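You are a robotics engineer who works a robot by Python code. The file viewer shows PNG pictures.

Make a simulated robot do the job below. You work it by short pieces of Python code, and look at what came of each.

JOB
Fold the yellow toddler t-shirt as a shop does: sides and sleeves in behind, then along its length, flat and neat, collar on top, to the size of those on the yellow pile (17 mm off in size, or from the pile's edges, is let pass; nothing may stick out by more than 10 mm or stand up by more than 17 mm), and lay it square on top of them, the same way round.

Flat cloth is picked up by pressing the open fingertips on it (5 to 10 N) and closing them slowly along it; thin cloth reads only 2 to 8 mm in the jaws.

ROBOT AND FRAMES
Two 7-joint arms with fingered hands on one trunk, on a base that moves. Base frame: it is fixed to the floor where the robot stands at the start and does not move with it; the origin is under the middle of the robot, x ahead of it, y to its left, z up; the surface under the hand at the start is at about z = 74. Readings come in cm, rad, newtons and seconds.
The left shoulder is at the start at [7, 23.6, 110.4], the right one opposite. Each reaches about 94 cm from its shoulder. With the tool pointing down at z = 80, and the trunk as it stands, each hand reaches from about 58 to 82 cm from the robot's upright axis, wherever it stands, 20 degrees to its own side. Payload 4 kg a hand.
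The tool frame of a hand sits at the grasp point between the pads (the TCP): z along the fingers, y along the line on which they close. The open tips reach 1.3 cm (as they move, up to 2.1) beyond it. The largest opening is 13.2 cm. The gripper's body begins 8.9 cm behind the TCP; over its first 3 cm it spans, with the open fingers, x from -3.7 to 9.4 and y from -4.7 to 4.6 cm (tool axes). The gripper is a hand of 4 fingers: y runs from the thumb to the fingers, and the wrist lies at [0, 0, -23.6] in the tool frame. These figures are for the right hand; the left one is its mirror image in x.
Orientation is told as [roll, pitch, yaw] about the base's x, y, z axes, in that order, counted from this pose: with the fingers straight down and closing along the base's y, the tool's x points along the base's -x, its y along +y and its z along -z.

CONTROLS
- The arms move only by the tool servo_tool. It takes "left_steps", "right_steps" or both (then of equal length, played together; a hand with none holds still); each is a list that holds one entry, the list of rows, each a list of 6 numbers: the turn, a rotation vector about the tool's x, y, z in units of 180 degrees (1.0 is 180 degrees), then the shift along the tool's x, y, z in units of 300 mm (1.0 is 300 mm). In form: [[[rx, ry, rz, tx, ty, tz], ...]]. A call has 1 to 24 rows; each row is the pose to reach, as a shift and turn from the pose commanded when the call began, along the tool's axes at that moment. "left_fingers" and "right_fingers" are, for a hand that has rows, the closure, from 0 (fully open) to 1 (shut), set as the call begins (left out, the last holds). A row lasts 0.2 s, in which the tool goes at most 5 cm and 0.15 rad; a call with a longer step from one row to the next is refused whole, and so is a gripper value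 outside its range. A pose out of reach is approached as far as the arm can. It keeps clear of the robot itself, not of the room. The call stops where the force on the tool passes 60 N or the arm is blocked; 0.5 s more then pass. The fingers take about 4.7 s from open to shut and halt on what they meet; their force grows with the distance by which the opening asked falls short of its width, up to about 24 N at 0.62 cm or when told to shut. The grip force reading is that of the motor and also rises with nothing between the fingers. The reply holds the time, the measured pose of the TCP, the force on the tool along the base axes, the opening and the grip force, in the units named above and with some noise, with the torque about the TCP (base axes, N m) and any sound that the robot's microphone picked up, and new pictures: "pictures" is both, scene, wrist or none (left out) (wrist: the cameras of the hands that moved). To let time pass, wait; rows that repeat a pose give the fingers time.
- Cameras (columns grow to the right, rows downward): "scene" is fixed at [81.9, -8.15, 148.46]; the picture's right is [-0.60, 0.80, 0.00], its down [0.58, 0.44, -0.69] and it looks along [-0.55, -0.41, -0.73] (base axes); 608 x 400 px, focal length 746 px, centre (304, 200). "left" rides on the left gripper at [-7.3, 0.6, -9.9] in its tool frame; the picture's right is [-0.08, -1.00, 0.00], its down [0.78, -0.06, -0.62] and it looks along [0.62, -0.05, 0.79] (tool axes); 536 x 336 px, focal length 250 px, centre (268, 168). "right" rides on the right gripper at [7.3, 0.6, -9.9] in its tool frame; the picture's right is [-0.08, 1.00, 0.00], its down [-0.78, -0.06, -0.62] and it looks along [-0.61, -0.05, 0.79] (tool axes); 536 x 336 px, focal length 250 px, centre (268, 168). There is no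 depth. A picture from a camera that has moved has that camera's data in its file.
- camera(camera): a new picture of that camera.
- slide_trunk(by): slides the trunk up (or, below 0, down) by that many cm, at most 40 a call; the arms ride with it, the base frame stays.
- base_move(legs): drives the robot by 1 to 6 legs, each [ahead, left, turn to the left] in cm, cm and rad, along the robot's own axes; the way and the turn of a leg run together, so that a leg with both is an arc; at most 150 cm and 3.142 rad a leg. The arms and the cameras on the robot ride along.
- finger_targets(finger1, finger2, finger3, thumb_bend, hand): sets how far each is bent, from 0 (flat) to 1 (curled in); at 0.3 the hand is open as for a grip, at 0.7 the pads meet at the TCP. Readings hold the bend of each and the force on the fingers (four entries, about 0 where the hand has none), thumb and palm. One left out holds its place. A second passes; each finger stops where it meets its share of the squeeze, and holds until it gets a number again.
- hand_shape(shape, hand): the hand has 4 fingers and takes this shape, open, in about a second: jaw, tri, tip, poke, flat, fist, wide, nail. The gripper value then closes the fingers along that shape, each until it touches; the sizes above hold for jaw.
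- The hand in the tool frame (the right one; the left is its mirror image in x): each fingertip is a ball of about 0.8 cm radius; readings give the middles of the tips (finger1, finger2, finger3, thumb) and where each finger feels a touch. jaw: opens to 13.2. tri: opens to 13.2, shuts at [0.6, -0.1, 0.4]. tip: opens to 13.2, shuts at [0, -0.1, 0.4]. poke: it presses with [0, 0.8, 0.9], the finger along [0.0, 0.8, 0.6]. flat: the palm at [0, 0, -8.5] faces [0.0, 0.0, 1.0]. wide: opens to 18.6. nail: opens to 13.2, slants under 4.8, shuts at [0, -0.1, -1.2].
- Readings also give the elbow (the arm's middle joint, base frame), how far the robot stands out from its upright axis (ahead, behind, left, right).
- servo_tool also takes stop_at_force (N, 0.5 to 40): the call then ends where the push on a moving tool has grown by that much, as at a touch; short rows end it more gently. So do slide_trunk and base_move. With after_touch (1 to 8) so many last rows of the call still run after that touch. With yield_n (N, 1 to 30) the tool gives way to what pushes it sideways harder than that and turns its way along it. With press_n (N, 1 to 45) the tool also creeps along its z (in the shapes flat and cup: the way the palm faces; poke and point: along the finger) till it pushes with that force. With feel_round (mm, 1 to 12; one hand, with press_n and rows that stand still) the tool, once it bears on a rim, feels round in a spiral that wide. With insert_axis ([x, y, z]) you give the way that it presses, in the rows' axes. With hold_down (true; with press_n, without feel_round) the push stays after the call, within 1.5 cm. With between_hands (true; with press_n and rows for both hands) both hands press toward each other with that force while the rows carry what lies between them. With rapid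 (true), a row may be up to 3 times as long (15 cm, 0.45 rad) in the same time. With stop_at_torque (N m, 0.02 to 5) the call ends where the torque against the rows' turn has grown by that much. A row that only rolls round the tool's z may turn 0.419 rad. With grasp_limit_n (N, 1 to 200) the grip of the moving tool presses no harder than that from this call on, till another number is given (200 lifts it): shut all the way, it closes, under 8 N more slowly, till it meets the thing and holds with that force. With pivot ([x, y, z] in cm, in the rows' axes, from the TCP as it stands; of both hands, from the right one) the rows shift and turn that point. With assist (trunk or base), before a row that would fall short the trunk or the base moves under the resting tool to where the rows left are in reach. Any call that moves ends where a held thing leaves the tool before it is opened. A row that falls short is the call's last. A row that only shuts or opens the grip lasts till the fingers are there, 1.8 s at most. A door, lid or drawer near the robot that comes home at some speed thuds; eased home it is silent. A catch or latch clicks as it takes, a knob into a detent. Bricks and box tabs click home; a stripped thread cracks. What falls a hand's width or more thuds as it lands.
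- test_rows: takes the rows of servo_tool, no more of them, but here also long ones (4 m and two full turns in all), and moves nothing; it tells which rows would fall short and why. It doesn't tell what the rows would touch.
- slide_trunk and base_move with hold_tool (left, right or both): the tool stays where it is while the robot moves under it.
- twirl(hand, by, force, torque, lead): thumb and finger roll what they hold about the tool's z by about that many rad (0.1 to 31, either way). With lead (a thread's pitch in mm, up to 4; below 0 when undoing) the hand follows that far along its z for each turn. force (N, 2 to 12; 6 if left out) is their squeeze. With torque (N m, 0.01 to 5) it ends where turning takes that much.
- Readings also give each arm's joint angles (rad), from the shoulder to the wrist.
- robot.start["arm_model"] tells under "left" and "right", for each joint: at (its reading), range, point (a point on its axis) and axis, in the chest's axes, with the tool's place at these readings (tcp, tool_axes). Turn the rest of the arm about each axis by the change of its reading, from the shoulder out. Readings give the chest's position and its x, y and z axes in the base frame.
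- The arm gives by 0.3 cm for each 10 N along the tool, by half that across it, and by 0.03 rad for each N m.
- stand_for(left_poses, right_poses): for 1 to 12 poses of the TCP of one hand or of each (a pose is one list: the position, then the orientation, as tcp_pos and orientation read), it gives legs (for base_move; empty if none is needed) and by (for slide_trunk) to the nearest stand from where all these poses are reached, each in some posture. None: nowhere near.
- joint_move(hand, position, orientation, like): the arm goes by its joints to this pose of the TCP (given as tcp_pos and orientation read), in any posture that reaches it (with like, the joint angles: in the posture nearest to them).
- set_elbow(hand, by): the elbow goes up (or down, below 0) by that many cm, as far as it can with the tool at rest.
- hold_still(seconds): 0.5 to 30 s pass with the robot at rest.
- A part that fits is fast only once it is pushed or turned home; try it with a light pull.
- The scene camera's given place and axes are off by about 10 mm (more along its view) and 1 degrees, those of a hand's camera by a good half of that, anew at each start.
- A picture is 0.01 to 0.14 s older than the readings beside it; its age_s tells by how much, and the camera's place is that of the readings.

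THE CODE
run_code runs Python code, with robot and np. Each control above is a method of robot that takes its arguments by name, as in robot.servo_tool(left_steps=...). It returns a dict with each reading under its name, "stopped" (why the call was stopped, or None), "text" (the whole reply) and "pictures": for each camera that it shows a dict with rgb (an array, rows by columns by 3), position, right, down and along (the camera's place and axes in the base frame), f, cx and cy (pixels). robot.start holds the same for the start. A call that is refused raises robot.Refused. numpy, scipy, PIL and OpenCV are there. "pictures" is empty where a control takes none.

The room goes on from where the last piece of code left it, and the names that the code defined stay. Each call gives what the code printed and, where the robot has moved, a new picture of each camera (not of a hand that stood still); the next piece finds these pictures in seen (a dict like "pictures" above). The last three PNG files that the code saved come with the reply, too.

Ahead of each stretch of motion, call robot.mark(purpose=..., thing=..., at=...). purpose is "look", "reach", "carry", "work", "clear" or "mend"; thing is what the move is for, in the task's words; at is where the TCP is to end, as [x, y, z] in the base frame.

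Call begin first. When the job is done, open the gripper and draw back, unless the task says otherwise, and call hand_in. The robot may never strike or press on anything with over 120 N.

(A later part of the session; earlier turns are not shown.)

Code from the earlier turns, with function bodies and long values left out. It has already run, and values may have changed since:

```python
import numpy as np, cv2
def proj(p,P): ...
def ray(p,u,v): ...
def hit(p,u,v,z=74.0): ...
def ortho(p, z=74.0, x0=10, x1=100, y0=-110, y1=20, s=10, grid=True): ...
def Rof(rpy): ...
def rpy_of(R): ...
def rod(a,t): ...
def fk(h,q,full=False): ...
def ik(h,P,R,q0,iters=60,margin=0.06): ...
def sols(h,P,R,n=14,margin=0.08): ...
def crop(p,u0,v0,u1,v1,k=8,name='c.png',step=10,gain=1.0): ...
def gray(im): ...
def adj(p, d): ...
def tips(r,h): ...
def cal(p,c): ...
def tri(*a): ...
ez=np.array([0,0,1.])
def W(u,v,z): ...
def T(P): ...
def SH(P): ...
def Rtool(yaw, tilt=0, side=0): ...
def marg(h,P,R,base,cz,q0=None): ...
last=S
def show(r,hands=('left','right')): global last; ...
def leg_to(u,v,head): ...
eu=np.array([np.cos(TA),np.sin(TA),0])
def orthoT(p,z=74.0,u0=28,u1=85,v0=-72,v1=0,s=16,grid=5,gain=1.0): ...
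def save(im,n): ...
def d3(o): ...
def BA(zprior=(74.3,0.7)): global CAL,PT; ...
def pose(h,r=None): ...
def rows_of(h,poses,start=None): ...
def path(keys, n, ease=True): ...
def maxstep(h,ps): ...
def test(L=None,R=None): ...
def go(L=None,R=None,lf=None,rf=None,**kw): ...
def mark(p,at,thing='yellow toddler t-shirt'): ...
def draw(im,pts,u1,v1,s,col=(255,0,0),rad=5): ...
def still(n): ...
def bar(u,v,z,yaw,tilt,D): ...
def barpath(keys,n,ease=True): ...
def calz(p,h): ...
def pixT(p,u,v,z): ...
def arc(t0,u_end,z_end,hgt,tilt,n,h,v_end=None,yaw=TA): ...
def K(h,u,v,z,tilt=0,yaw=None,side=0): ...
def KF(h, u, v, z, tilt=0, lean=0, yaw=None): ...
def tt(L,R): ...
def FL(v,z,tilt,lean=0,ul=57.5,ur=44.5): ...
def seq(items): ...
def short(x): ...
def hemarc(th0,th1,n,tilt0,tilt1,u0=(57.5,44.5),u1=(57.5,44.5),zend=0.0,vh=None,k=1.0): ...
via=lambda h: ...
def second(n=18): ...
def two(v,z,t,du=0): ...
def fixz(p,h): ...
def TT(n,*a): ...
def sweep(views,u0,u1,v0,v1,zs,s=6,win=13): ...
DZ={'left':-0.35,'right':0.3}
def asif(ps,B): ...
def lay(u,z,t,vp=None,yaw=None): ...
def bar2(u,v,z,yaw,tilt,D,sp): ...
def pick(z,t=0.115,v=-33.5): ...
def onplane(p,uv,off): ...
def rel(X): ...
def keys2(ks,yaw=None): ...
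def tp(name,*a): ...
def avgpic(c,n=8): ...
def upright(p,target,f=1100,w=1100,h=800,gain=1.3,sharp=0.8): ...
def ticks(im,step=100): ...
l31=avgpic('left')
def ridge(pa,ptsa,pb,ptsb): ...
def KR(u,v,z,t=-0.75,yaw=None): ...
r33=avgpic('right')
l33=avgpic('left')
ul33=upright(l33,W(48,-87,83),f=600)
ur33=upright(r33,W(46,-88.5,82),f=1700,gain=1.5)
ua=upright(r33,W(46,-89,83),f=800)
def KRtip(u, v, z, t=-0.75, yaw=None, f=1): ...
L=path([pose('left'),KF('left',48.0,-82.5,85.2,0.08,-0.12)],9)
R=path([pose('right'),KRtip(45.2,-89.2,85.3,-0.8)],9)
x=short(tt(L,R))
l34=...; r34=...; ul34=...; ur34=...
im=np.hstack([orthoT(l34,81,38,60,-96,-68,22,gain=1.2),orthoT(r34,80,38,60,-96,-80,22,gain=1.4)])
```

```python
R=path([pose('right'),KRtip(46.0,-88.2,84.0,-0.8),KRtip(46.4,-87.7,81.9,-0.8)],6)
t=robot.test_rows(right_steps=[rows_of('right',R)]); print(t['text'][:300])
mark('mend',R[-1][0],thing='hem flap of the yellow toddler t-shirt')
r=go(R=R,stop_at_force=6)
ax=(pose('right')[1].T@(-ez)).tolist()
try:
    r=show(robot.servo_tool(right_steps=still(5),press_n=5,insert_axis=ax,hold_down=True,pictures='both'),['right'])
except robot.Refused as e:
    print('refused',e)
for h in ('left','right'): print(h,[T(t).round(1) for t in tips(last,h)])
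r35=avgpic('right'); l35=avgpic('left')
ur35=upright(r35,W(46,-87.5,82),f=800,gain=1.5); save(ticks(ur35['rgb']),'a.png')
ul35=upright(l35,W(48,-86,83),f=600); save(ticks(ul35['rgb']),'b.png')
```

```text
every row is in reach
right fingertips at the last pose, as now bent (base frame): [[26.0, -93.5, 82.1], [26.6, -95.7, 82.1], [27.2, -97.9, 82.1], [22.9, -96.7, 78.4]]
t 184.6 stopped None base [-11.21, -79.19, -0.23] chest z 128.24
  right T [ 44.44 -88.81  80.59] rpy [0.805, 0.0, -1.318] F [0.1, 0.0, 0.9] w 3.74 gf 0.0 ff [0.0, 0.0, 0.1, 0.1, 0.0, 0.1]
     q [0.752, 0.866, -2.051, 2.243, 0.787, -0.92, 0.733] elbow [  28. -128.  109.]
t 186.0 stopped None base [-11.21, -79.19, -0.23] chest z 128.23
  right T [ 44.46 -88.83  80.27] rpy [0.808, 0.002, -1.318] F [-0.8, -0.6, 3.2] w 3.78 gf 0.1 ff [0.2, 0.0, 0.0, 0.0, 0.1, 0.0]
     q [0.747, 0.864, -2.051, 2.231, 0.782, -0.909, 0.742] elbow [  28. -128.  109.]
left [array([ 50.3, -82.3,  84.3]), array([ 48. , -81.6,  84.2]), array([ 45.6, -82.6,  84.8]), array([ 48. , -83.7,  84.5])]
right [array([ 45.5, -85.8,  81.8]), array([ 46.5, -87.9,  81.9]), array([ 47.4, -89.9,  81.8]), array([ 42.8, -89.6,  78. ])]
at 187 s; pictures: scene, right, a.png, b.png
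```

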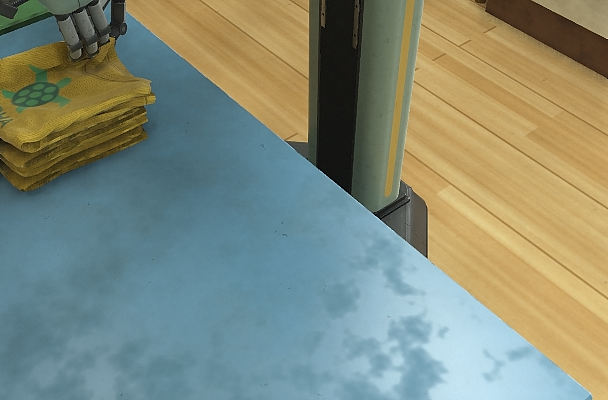

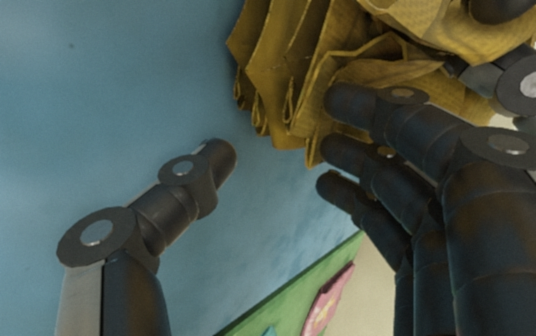

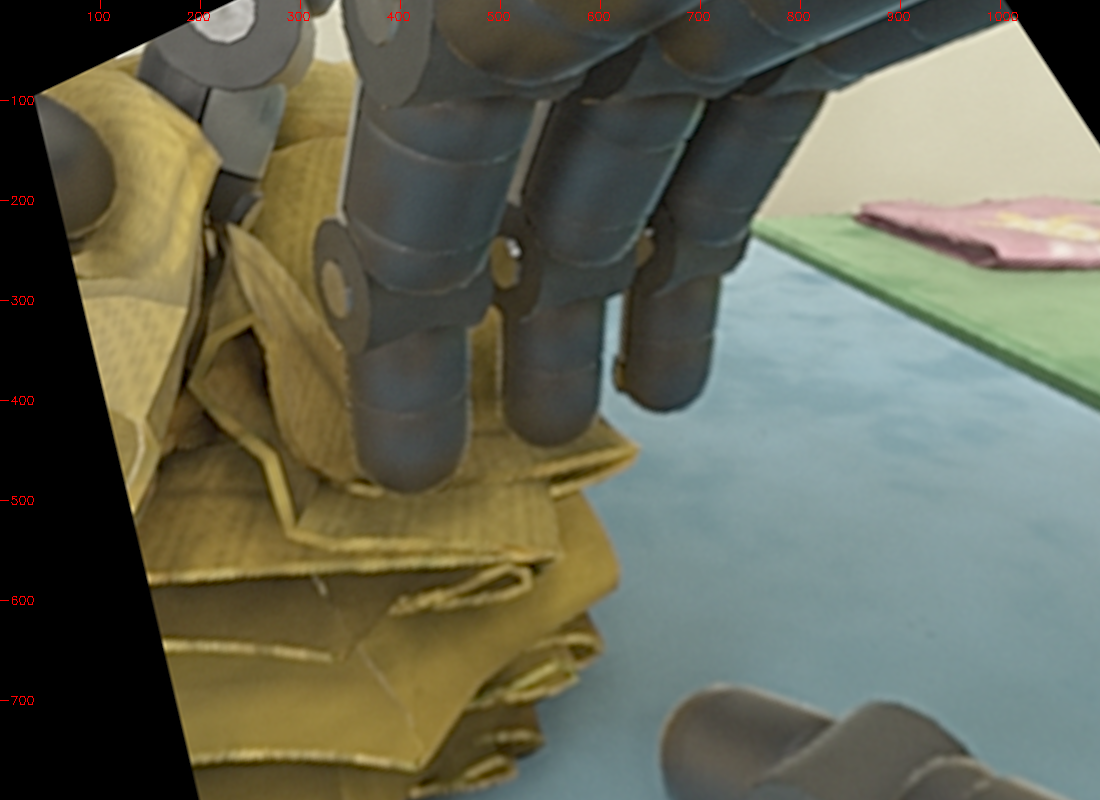

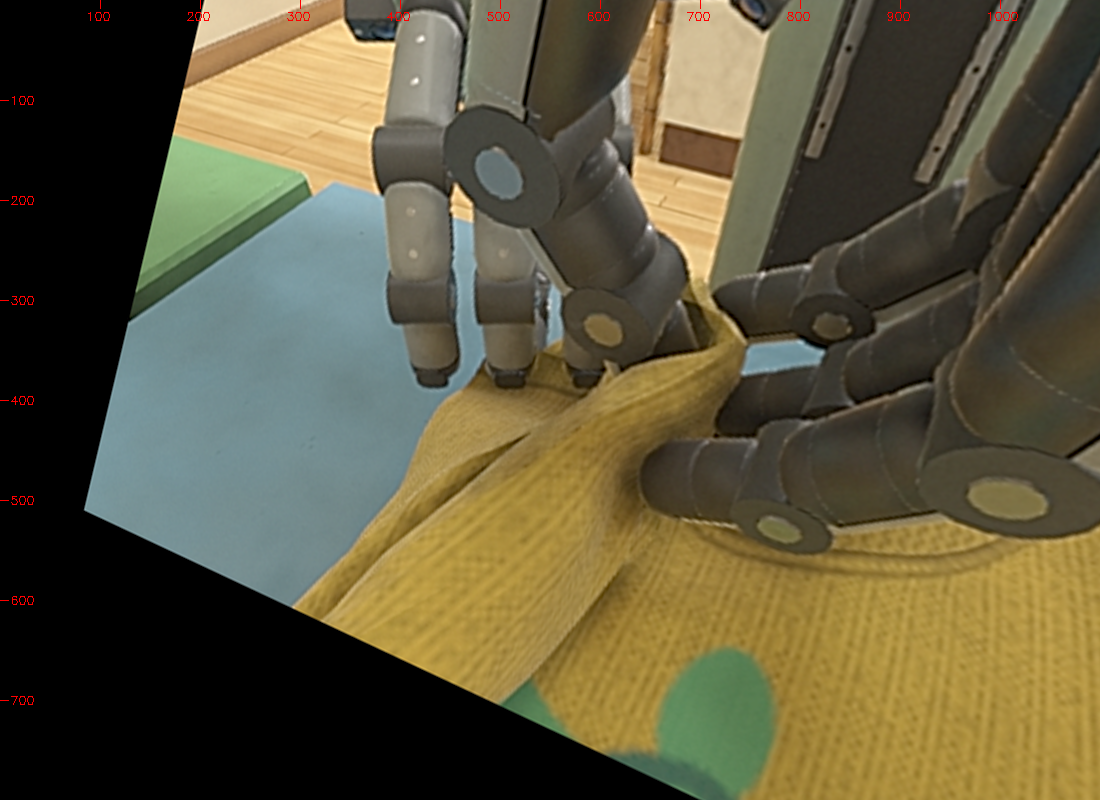

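```python
mark('mend',W(48.4,-82.6,88.3),thing='top layer of the yellow toddler t-shirt')
L=[pose('left')]*3+path([pose('left'),KF('left',48.4,-82.6,88.3,0.05,-0.12)],7)
r=go(L=L,lf=1.0,grasp_limit_n=1.0,pictures='both')
print(r['right_force'],r['left_fingertips'])
r36=avgpic('right'); l36=avgpic('left')
ur36=upright(r36,W(46,-86.5,83),f=700,gain=1.5); save(ticks(ur36['rgb']),'a.png')
ul36=upright(l36,W(48,-86,83),f=600); save(ticks(ul36['rgb']),'b.png')
crop(r['pictures']['scene'],0,0,200,190,6,'c.png',gain=1.2)
```

```text
t 189.1 stopped None base [-11.21, -79.19, -0.23] chest z 128.24
  left T [ 48.42 -82.57  87.91] rpy [-0.054, 0.12, -0.22] F [0.3, 0.3, 0.2] w 0.0 gf 1.3 ff [0.0, 0.0, 0.0, 0.0, 0.0, 0.0]
     q [1.726, 0.11, -2.058, 1.756, -1.019, 0.183, -1.497] elbow [ 48. -56. 132.]
[-1.3, -0.4, 5.7] [[-2.32, 0.47, 0.54], [-0.02, 0.95, 0.69], [2.31, 0.37, 0.51], [-0.04, -1.12, 0.49]]
at 189 s; pictures: scene, left, a.png, b.png, c.png
```

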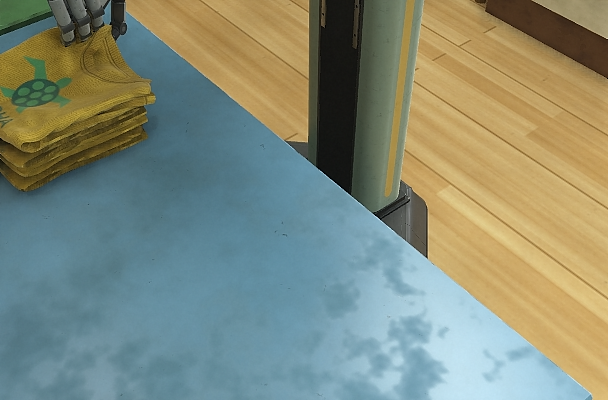

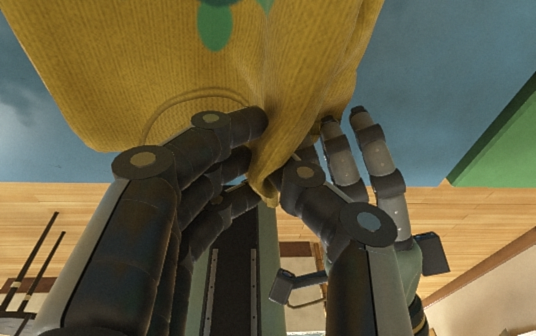

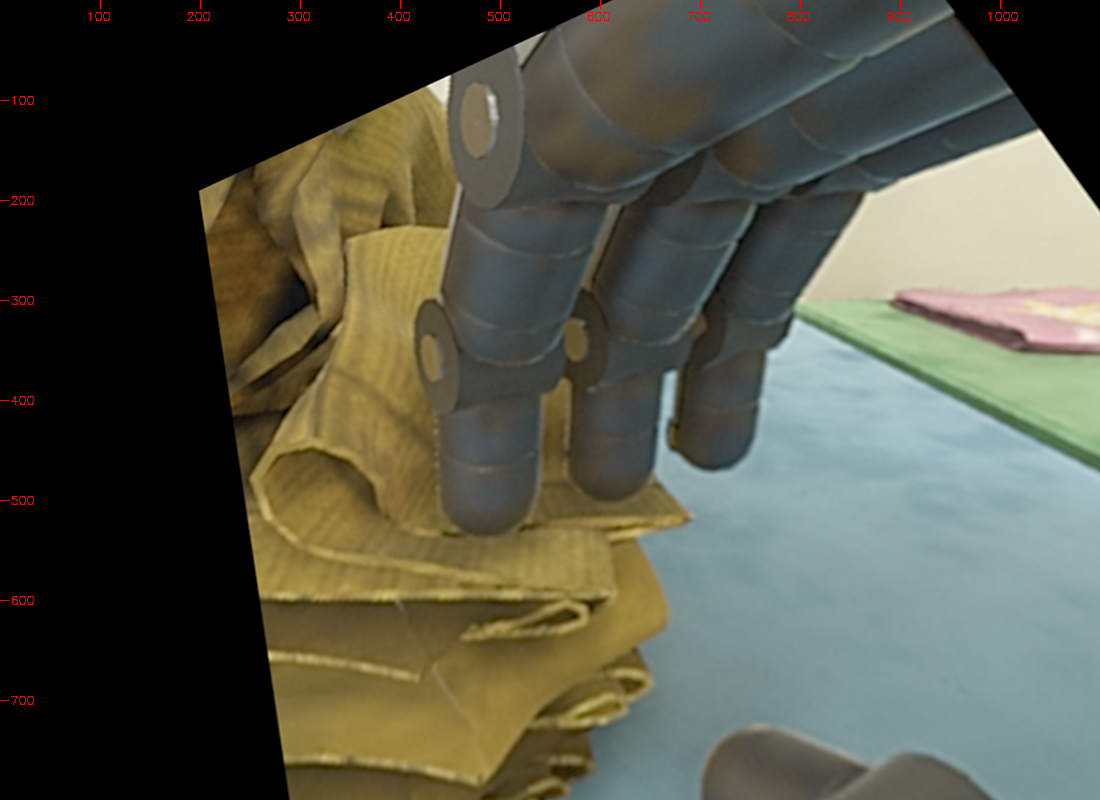

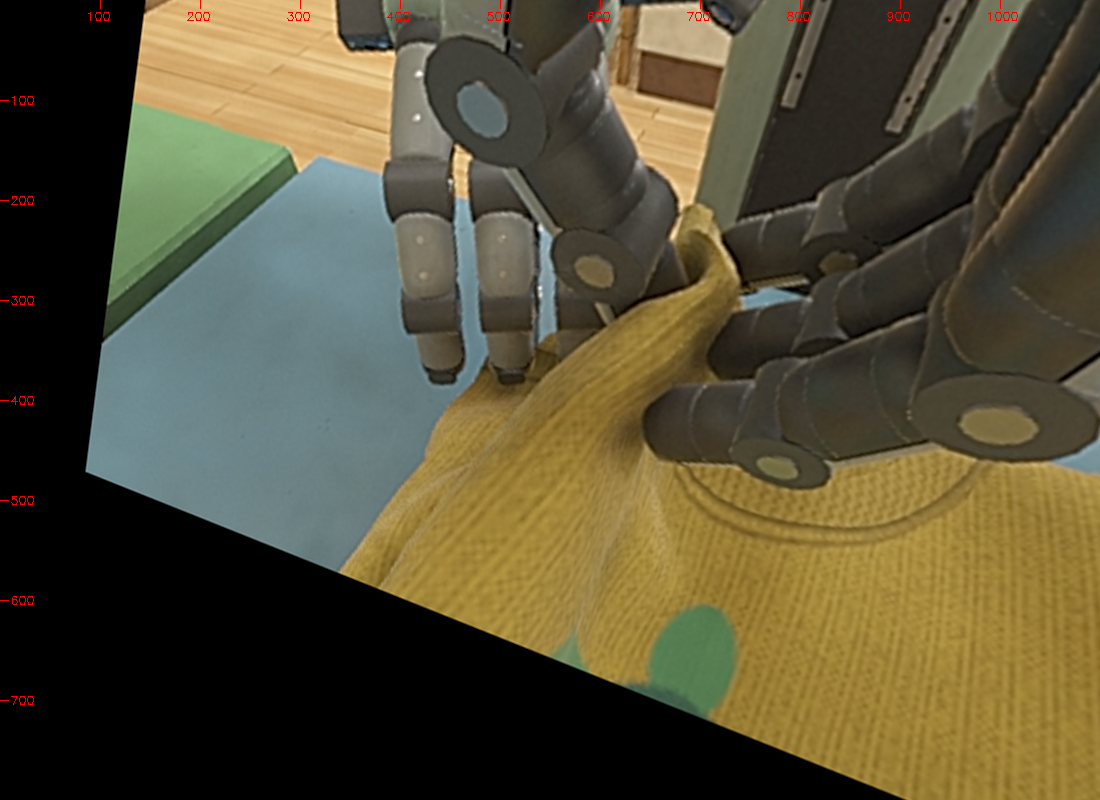

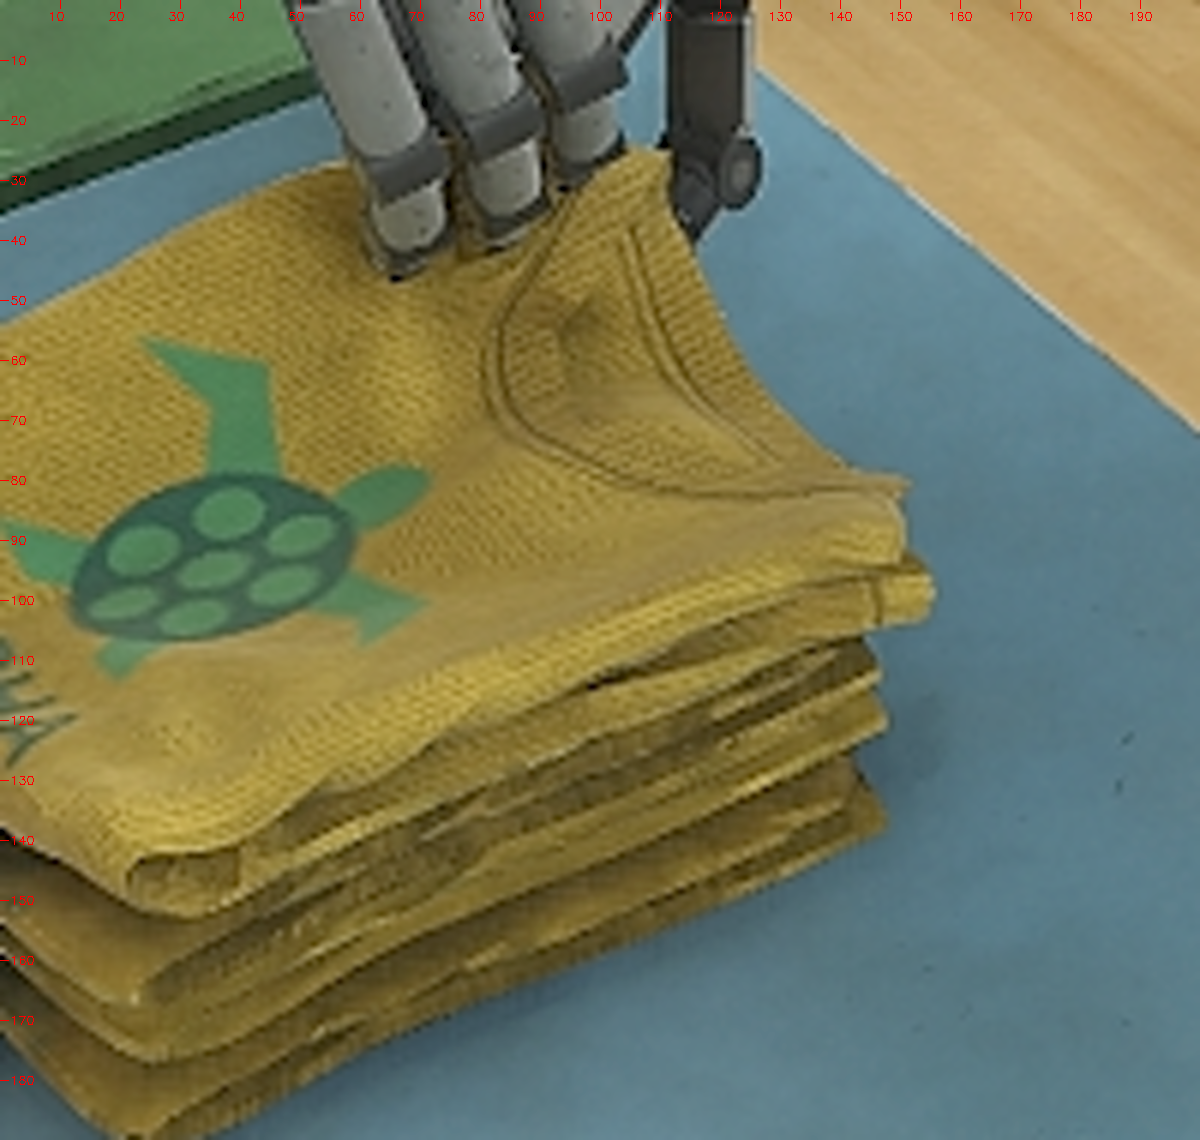

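```python
Lp=[pose('left'),KF('left',48.1,-84.9,87.0,-0.08,-0.06),KF('left',47.8,-86.1,85.0,-0.2,0),KF('left',47.6,-86.4,83.8,-0.27,0)]
L=[pose('left')]*3+path(Lp,10)
P0,R0=pose('right')
R=path([pose('right'),(P0+2.2*ez-0.4*eu,R0),KR(41,-90.3,84.3,-0.78),KR(38.5,-90.5,84.8,-0.75)],8); R+=[R[-1]]*5
x=short(tt(L,R));print(x,maxstep('left',L),maxstep('right',R))
if x=='ok':
    mark('mend',L[-1][0],thing='top layer of the yellow toddler t-shirt')
    r=go(L=L,R=R,pictures='both')
    r37=avgpic('right'); l37=avgpic('left')
    ur37=upright(r37,W(46,-86.5,82),f=1000,gain=1.5); save(ticks(ur37['rgb']),'a.png')
    ul37=upright(l37,W(48,-86,83),f=600); save(ticks(ul37['rgb']),'b.png')
    crop(r['pictures']['scene'],0,0,200,190,6,'c.png',gain=1.2)
```

```text
ok (np.float64(0.745887407994719), 1.5157911499983414) (np.float64(3.6514104866644472), 0.4594613778935847)
Traceback (most recent call last):
  File "code96", line 8, in <module>
    r=go(L=L,R=R,pictures='both')
  File "code12", line 31, in go
    r=robot.servo_tool(**kw); return show(r,[h for h,x in (('left',L),('right',R)) if x])
Refused: row 1 steps farther than a row can; nothing moved
at 189 s; pictures: scene
```

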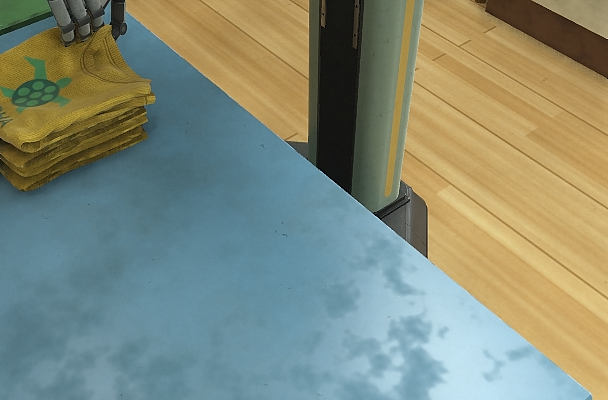

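```python
R0=np.diag([-1.,1,-1])
print([T(t).round(1) for t in tips(last,'right')],[T(t).round(1) for t in tips(last,'left')])
def ok2(L,R):
    a=maxstep('left',L) if L else (0,0); b=maxstep('right',R) if R else (0,0)
    kw={}
    if L: kw['left_steps']=[rows_of('left',L)]
    if R: kw['right_steps']=[rows_of('right',R)]
    res=short([l for l in robot.test_rows(**kw)['text'].split('\n') if 'fingertips' not in l])
    print(res,np.round(a,2),np.round(b,2))
    return res=='ok' and max(a[0],b[0])<4.8 and max(a[1],b[1])<0.148
Lp=[pose('left'),KF('left',48.1,-84.9,87.0,-0.08,-0.06),KF('left',47.8,-86.1,85.0,-0.2,0),KF('left',47.6,-86.4,83.8,-0.27,0)]
L=[pose('left')]*3+path(Lp,10)
Pa,Ra=pose('right')
R=path([pose('right'),(Pa+2.2*ez-0.4*eu,Ra),KR(41,-90.3,84.3,-0.78),KR(38.5,-90.5,84.8,-0.75)],8); R+=[R[-1]]*5
if ok2(L,R):
    mark('mend',L[-1][0],thing='top layer of the yellow toddler t-shirt')
    r=go(L=L,R=R,pictures='both')
    r37=avgpic('right'); l37=avgpic('left')
    ur37=upright(r37,W(46,-86.5,82),f=1000,gain=1.5); save(ticks(ur37['rgb']),'a.png')
    ul37=upright(l37,W(48,-86,83),f=600); save(ticks(ul37['rgb']),'b.png')
    crop(r['pictures']['scene'],0,0,200,190,6,'c.png',gain=1.2)
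```

```text
[array([ 45.5, -85.8,  81.8]), array([ 46.5, -87.8,  81.8]), array([ 47.4, -89.9,  81.8]), array([ 42.9, -89.6,  78. ])] [array([ 50.7, -82.1,  87.1]), array([ 48.4, -81.7,  87.2]), array([ 46.1, -82.2,  87.7]), array([ 48.4, -83.7,  87.5])]
ok [0.75 0.04] [1.46 0.01]
t 192.2 stopped None base [-11.21, -79.19, -0.23] chest z 128.27
  left T [ 47.66 -86.35  83.47] rpy [0.276, -0.007, -0.213] F [0.0, 0.4, 0.9] w 0.0 gf 0.8 ff [0.0, 0.0, 0.0, 0.0, 0.1, 0.0]
     q [1.655, -0.339, -2.171, 1.422, -1.232, 0.215, -1.389] elbow [ 45. -71. 129.]
  right T [ 38.56 -90.5   84.9 ] rpy [0.744, -0.005, -1.311] F [0.1, 0.2, 0.5] w 3.74 gf 0.0 ff [0.0, 0.0, 0.1, 0.0, 0.1, 0.0]
     q [0.614, 0.904, -2.075, 2.468, 1.155, -0.976, 0.281] elbow [  25. -129.  108.]
at 192 s; pictures: scene, right, left, a.png, b.png, c.png
```

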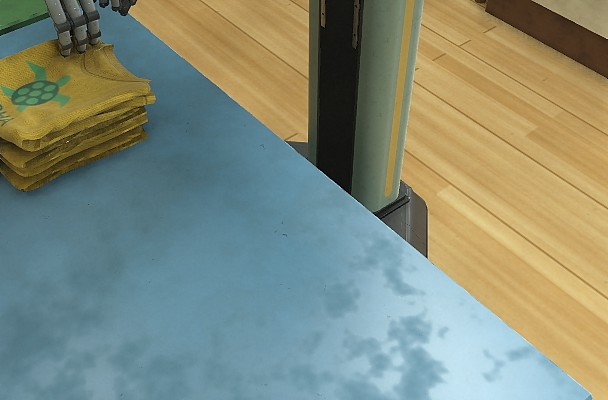

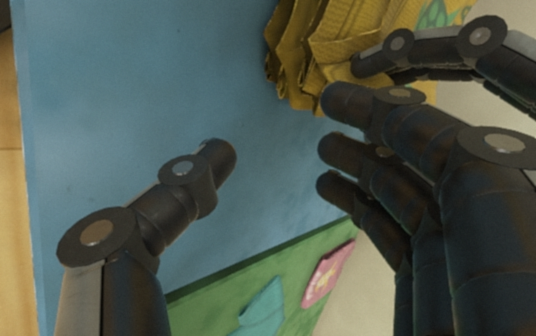

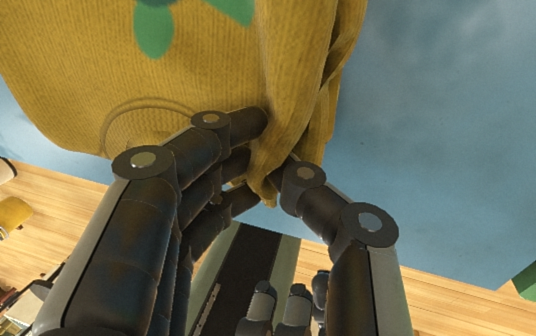

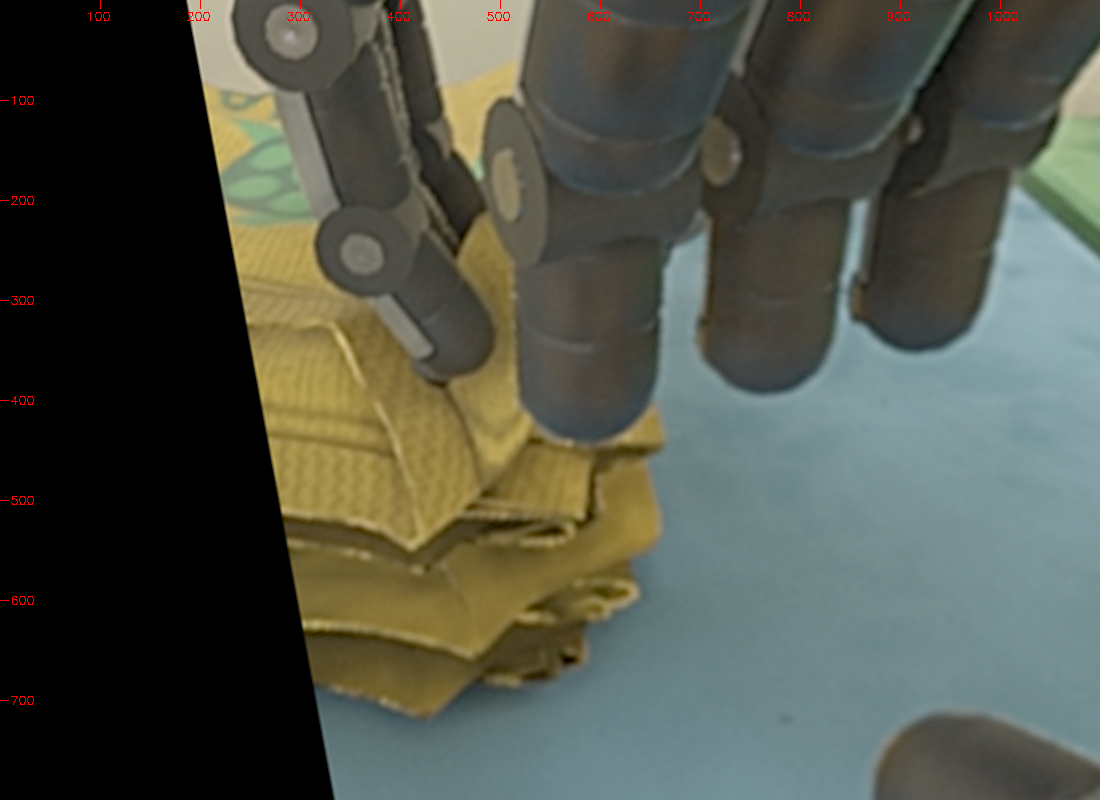

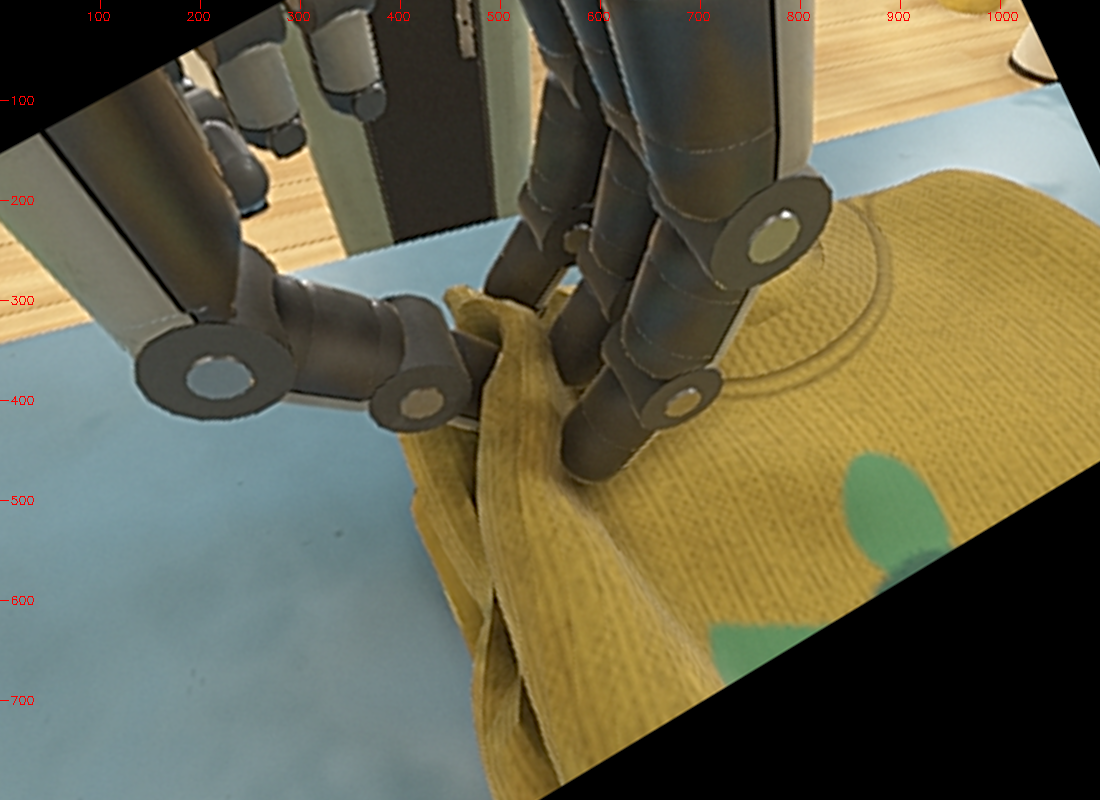

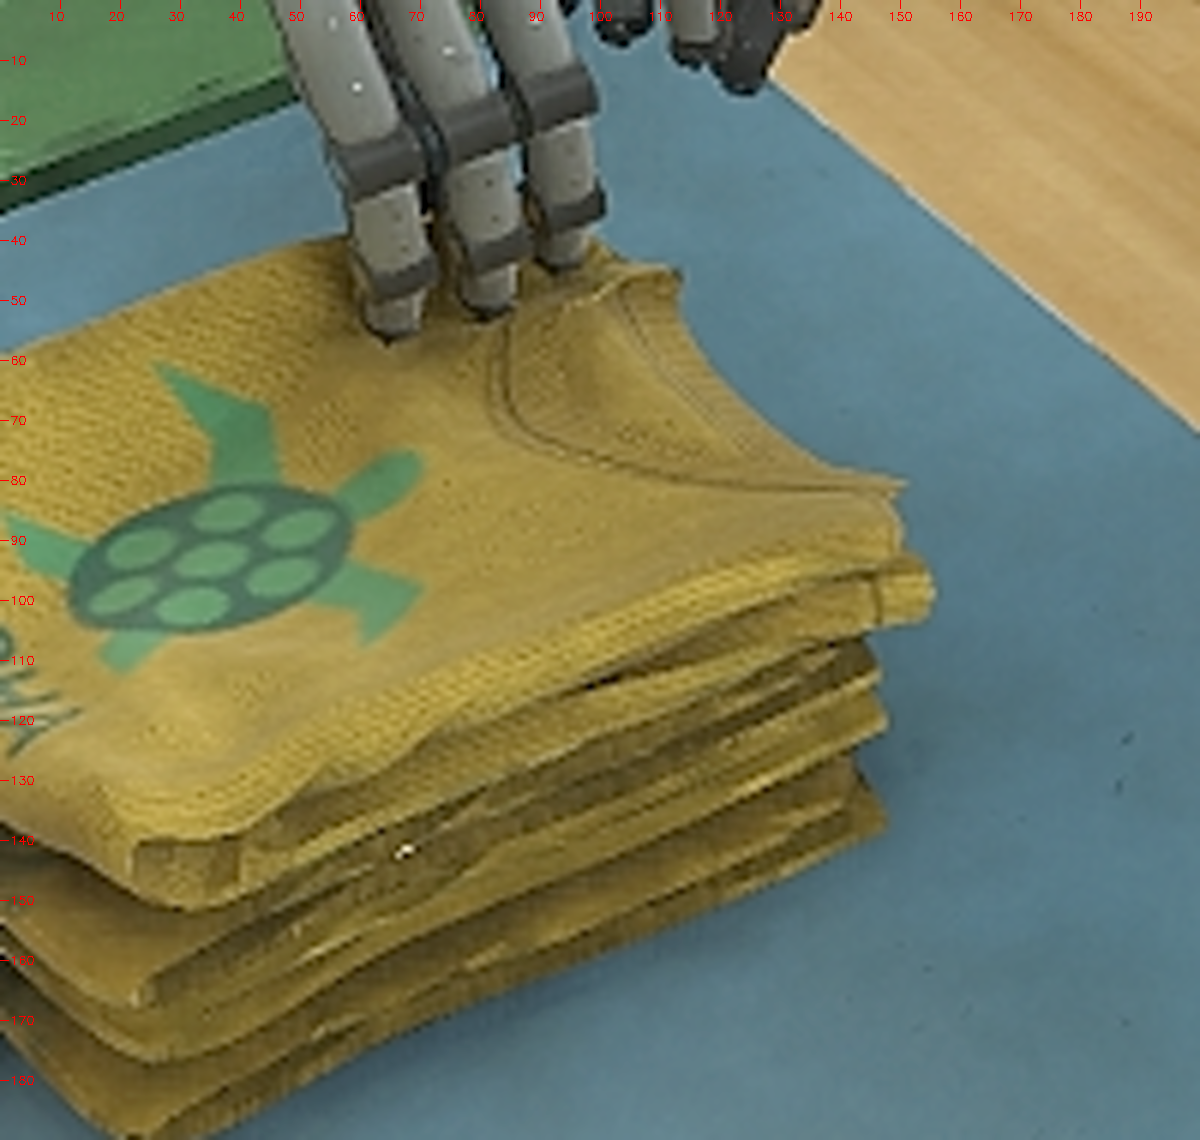

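```python
Lp=[pose('left'),KF('left',47.6,-88.2,83.9,-0.25,0),KF('left',47.7,-90.0,83.7,-0.25,0)]
L=[pose('left')]*2+path(Lp,9,ease=False)
if ok2(L,None):
    mark('work',L[-1][0])
    r=go(L=L,lf=0.72,grasp_limit_n=200,pictures='both')
    print([T(t).round(1) for t in tips(last,'left')])
    r38=avgpic('right'); l38=avgpic('left')
    ur38=upright(r38,W(46,-86.5,82),f=1000,gain=1.5); save(ticks(ur38['rgb']),'a.png')
    ul38=upright(l38,W(49,-86,83),f=600); save(ticks(ul38['rgb']),'b.png')
    crop(r['pictures']['scene'],0,0,200,190,6,'c.png',gain=1.2)
```

```text
ok [0.41 0.01] [0 0]
t 195.4 stopped None base [-11.21, -79.19, -0.23] chest z 128.27
  left T [ 47.67 -89.96  83.31] rpy [0.248, 0.004, -0.213] F [0.6, 0.5, 0.4] w 3.59 gf 0.0 ff [0.0, 0.0, 0.0, 0.1, 0.0, 0.0]
     q [1.62, -0.407, -2.15, 1.297, -1.248, 0.239, -1.433] elbow [ 44. -73. 128.]
[array([ 50.1, -87.2,  83.4]), array([ 47.7, -87.2,  83.4]), array([ 45.4, -87.2,  83.4]), array([ 47.7, -92.6,  82.3])]
at 196 s; pictures: scene, left, a.png, b.png, c.png
```

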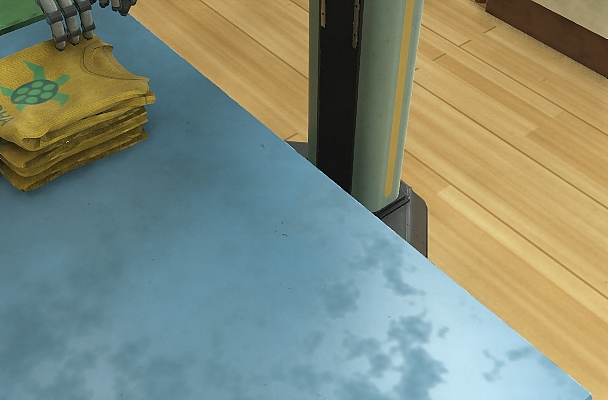

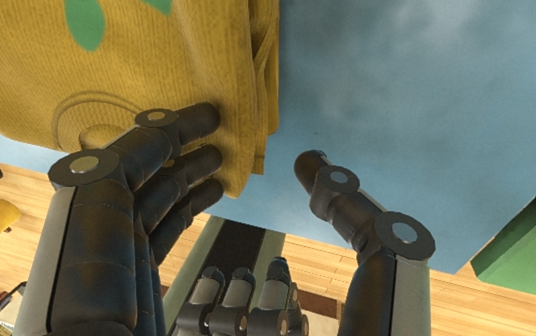

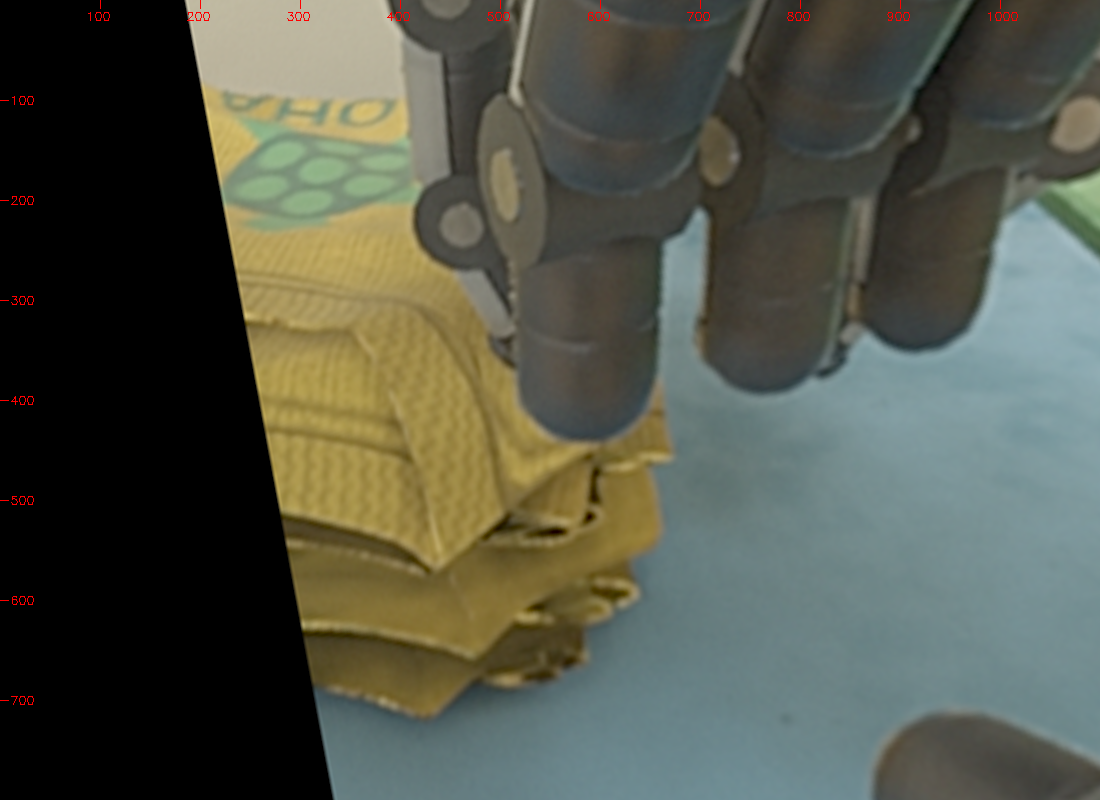

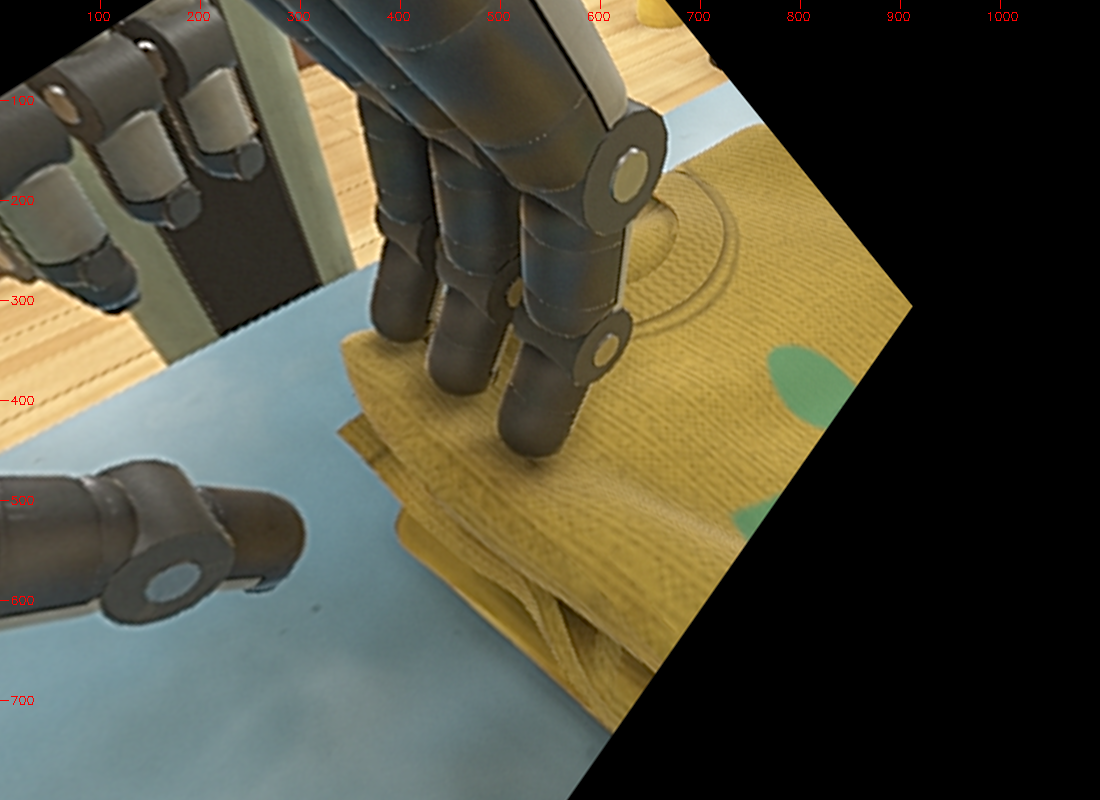

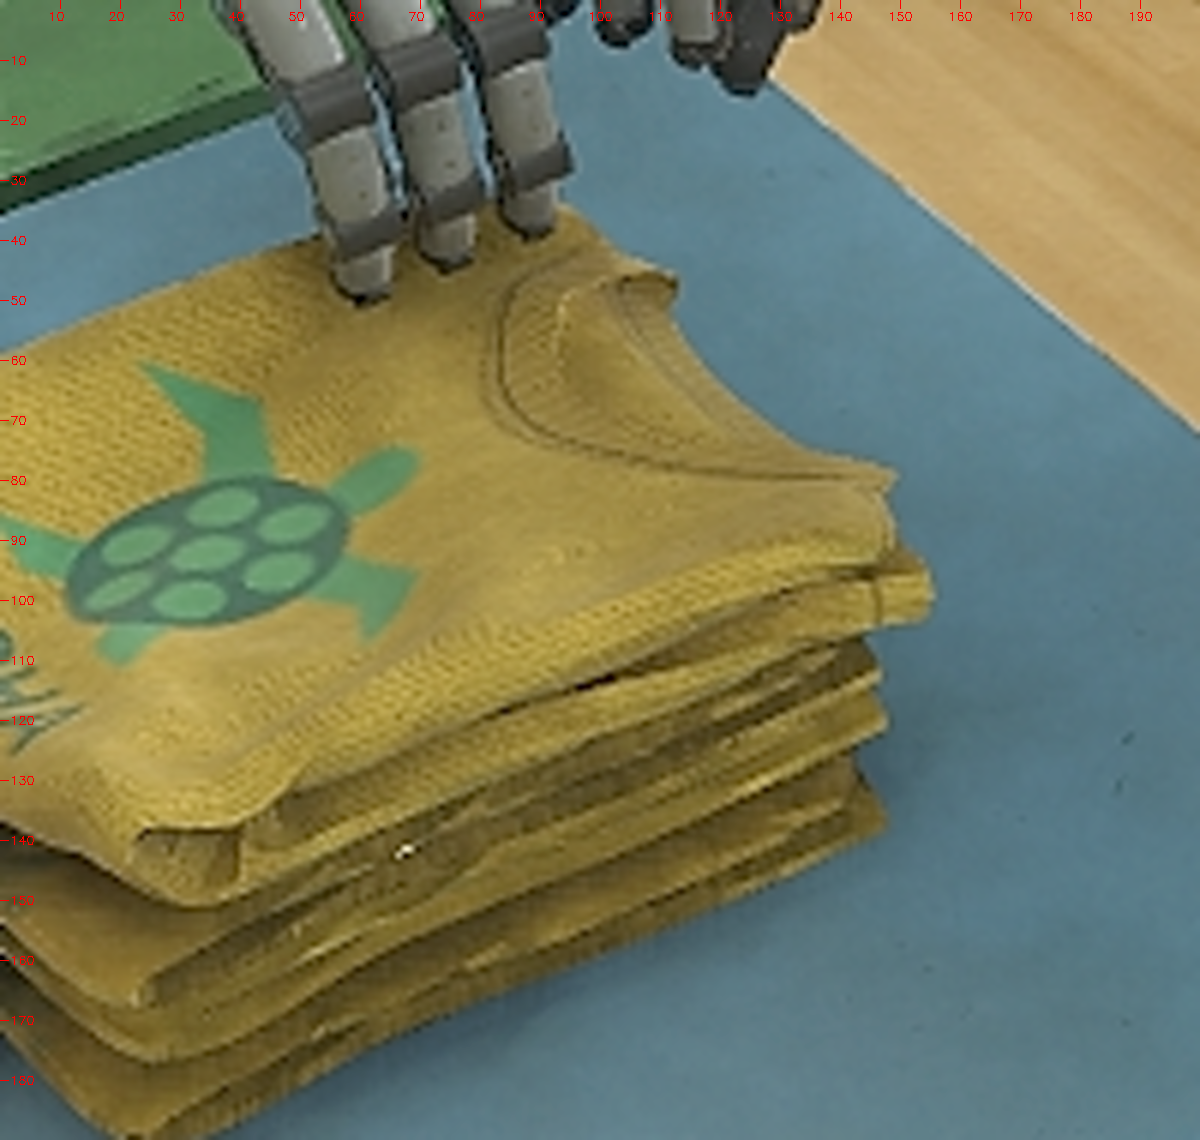

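```python
def KT(h,u,v,z,tilt,yaw=None,lean=0,f=1,tip=None):
    # pose that puts finger f's ball centre at common (u,v,z)
    P,Rm=KF(h,u,v,z,tilt,lean,yaw); return P-Rm@np.array(last[h+'_fingertips'][f] if tip is None else tip),Rm
def pressv(hs,N=8,n=5,**kw):
    if len(hs)==1: kw['insert_axis']=(pose(hs[0])[1].T@(-ez)).tolist()
    for h in hs: kw[h+'_steps']=still(n)
    r=show(robot.servo_tool(press_n=N,**kw),hs)
    for h in hs: print('   tips',h,[(T(t)-[0,0,DZ[h]]).round(1) for t in tips(r,h)])
    return r
L=path([pose('left'),KT('left',47.9,-87.7,82.5,-0.25)],3)
mark('work',L[-1][0])
r=go(L=L)
r=pressv(['left'],8,6,pictures='both')
l39=avgpic('left',4); ul39=upright(l39,W(49,-86,83),f=600); save(ticks(ul39['rgb']),'b.png')
```

```text
t 196.8 stopped None base [-11.21, -79.19, -0.23] chest z 128.27
  left T [ 47.85 -90.47  82.15] rpy [0.25, 0.002, -0.213] F [0.3, 1.1, 2.0] w 3.67 gf 0.0 ff [0.0, 0.1, 0.0, 0.1, 0.1, 0.1]
     q [1.529, -0.403, -2.094, 1.21, -1.328, 0.157, -1.504] elbow [ 44. -73. 125.]
t 198.4 stopped None base [-11.21, -79.19, -0.23] chest z 128.28
  left T [ 47.85 -90.51  81.8 ] rpy [0.253, -0.002, -0.213] F [0.6, 1.4, 6.4] w 3.71 gf 0.1 ff [0.1, 0.0, 0.1, 0.0, 0.1, 0.0]
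     q [1.522, -0.412, -2.105, 1.196, -1.325, 0.155, -1.506] elbow [ 44. -73. 125.]
   tips left [array([ 50.2, -87.7,  82.4]), array([ 47.9, -87.9,  82.2]), array([ 45.5, -87.8,  82.4]), array([ 47.9, -93.2,  81.1])]
at 198 s; pictures: scene, left, b.png
```

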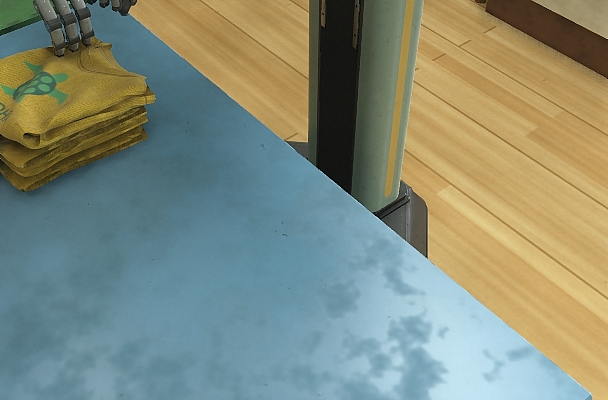

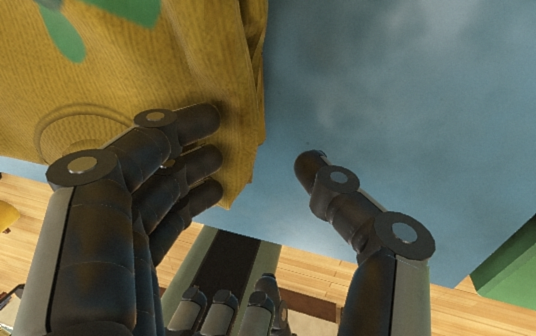

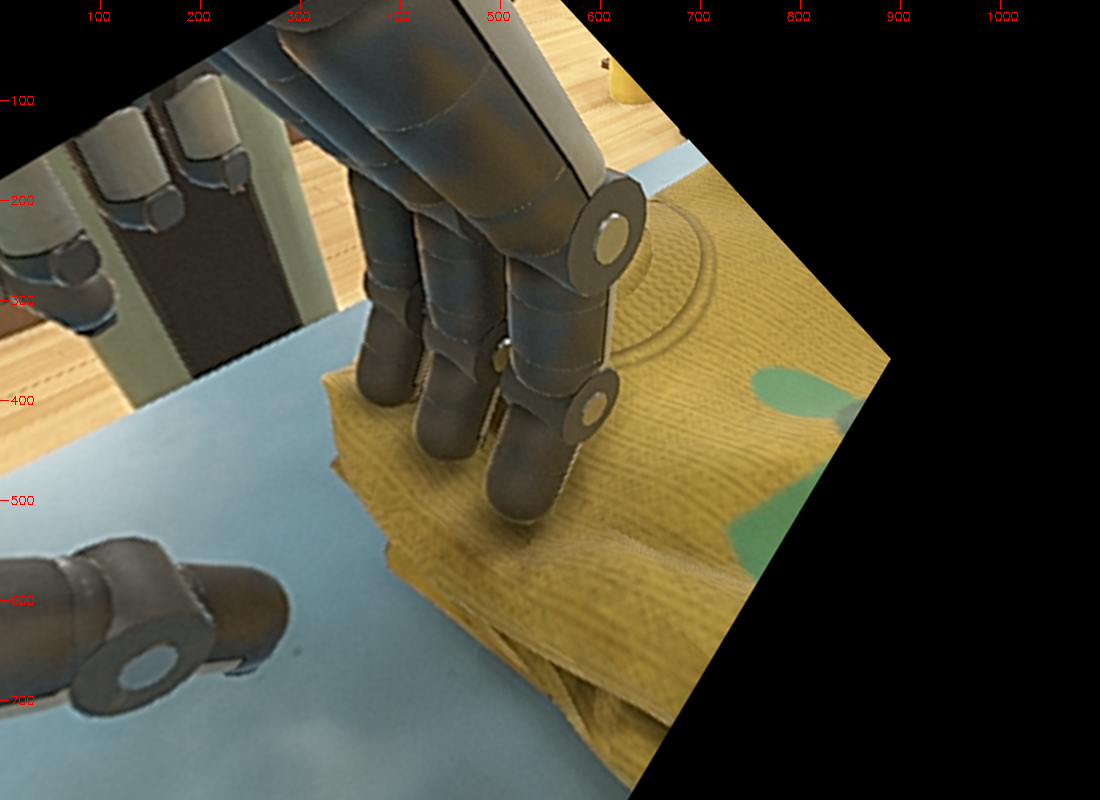

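```python
s39=avgpic('scene',4)
crop(s39,0,0,200,190,6,'c.png',gain=1.2)
r39=avgpic('right',4); ur39=upright(r39,W(46,-86.5,82),f=1000,gain=1.5); save(ticks(ur39['rgb']),'a.png')
```

```text
at 198 s; pictures: c.png, a.png
```

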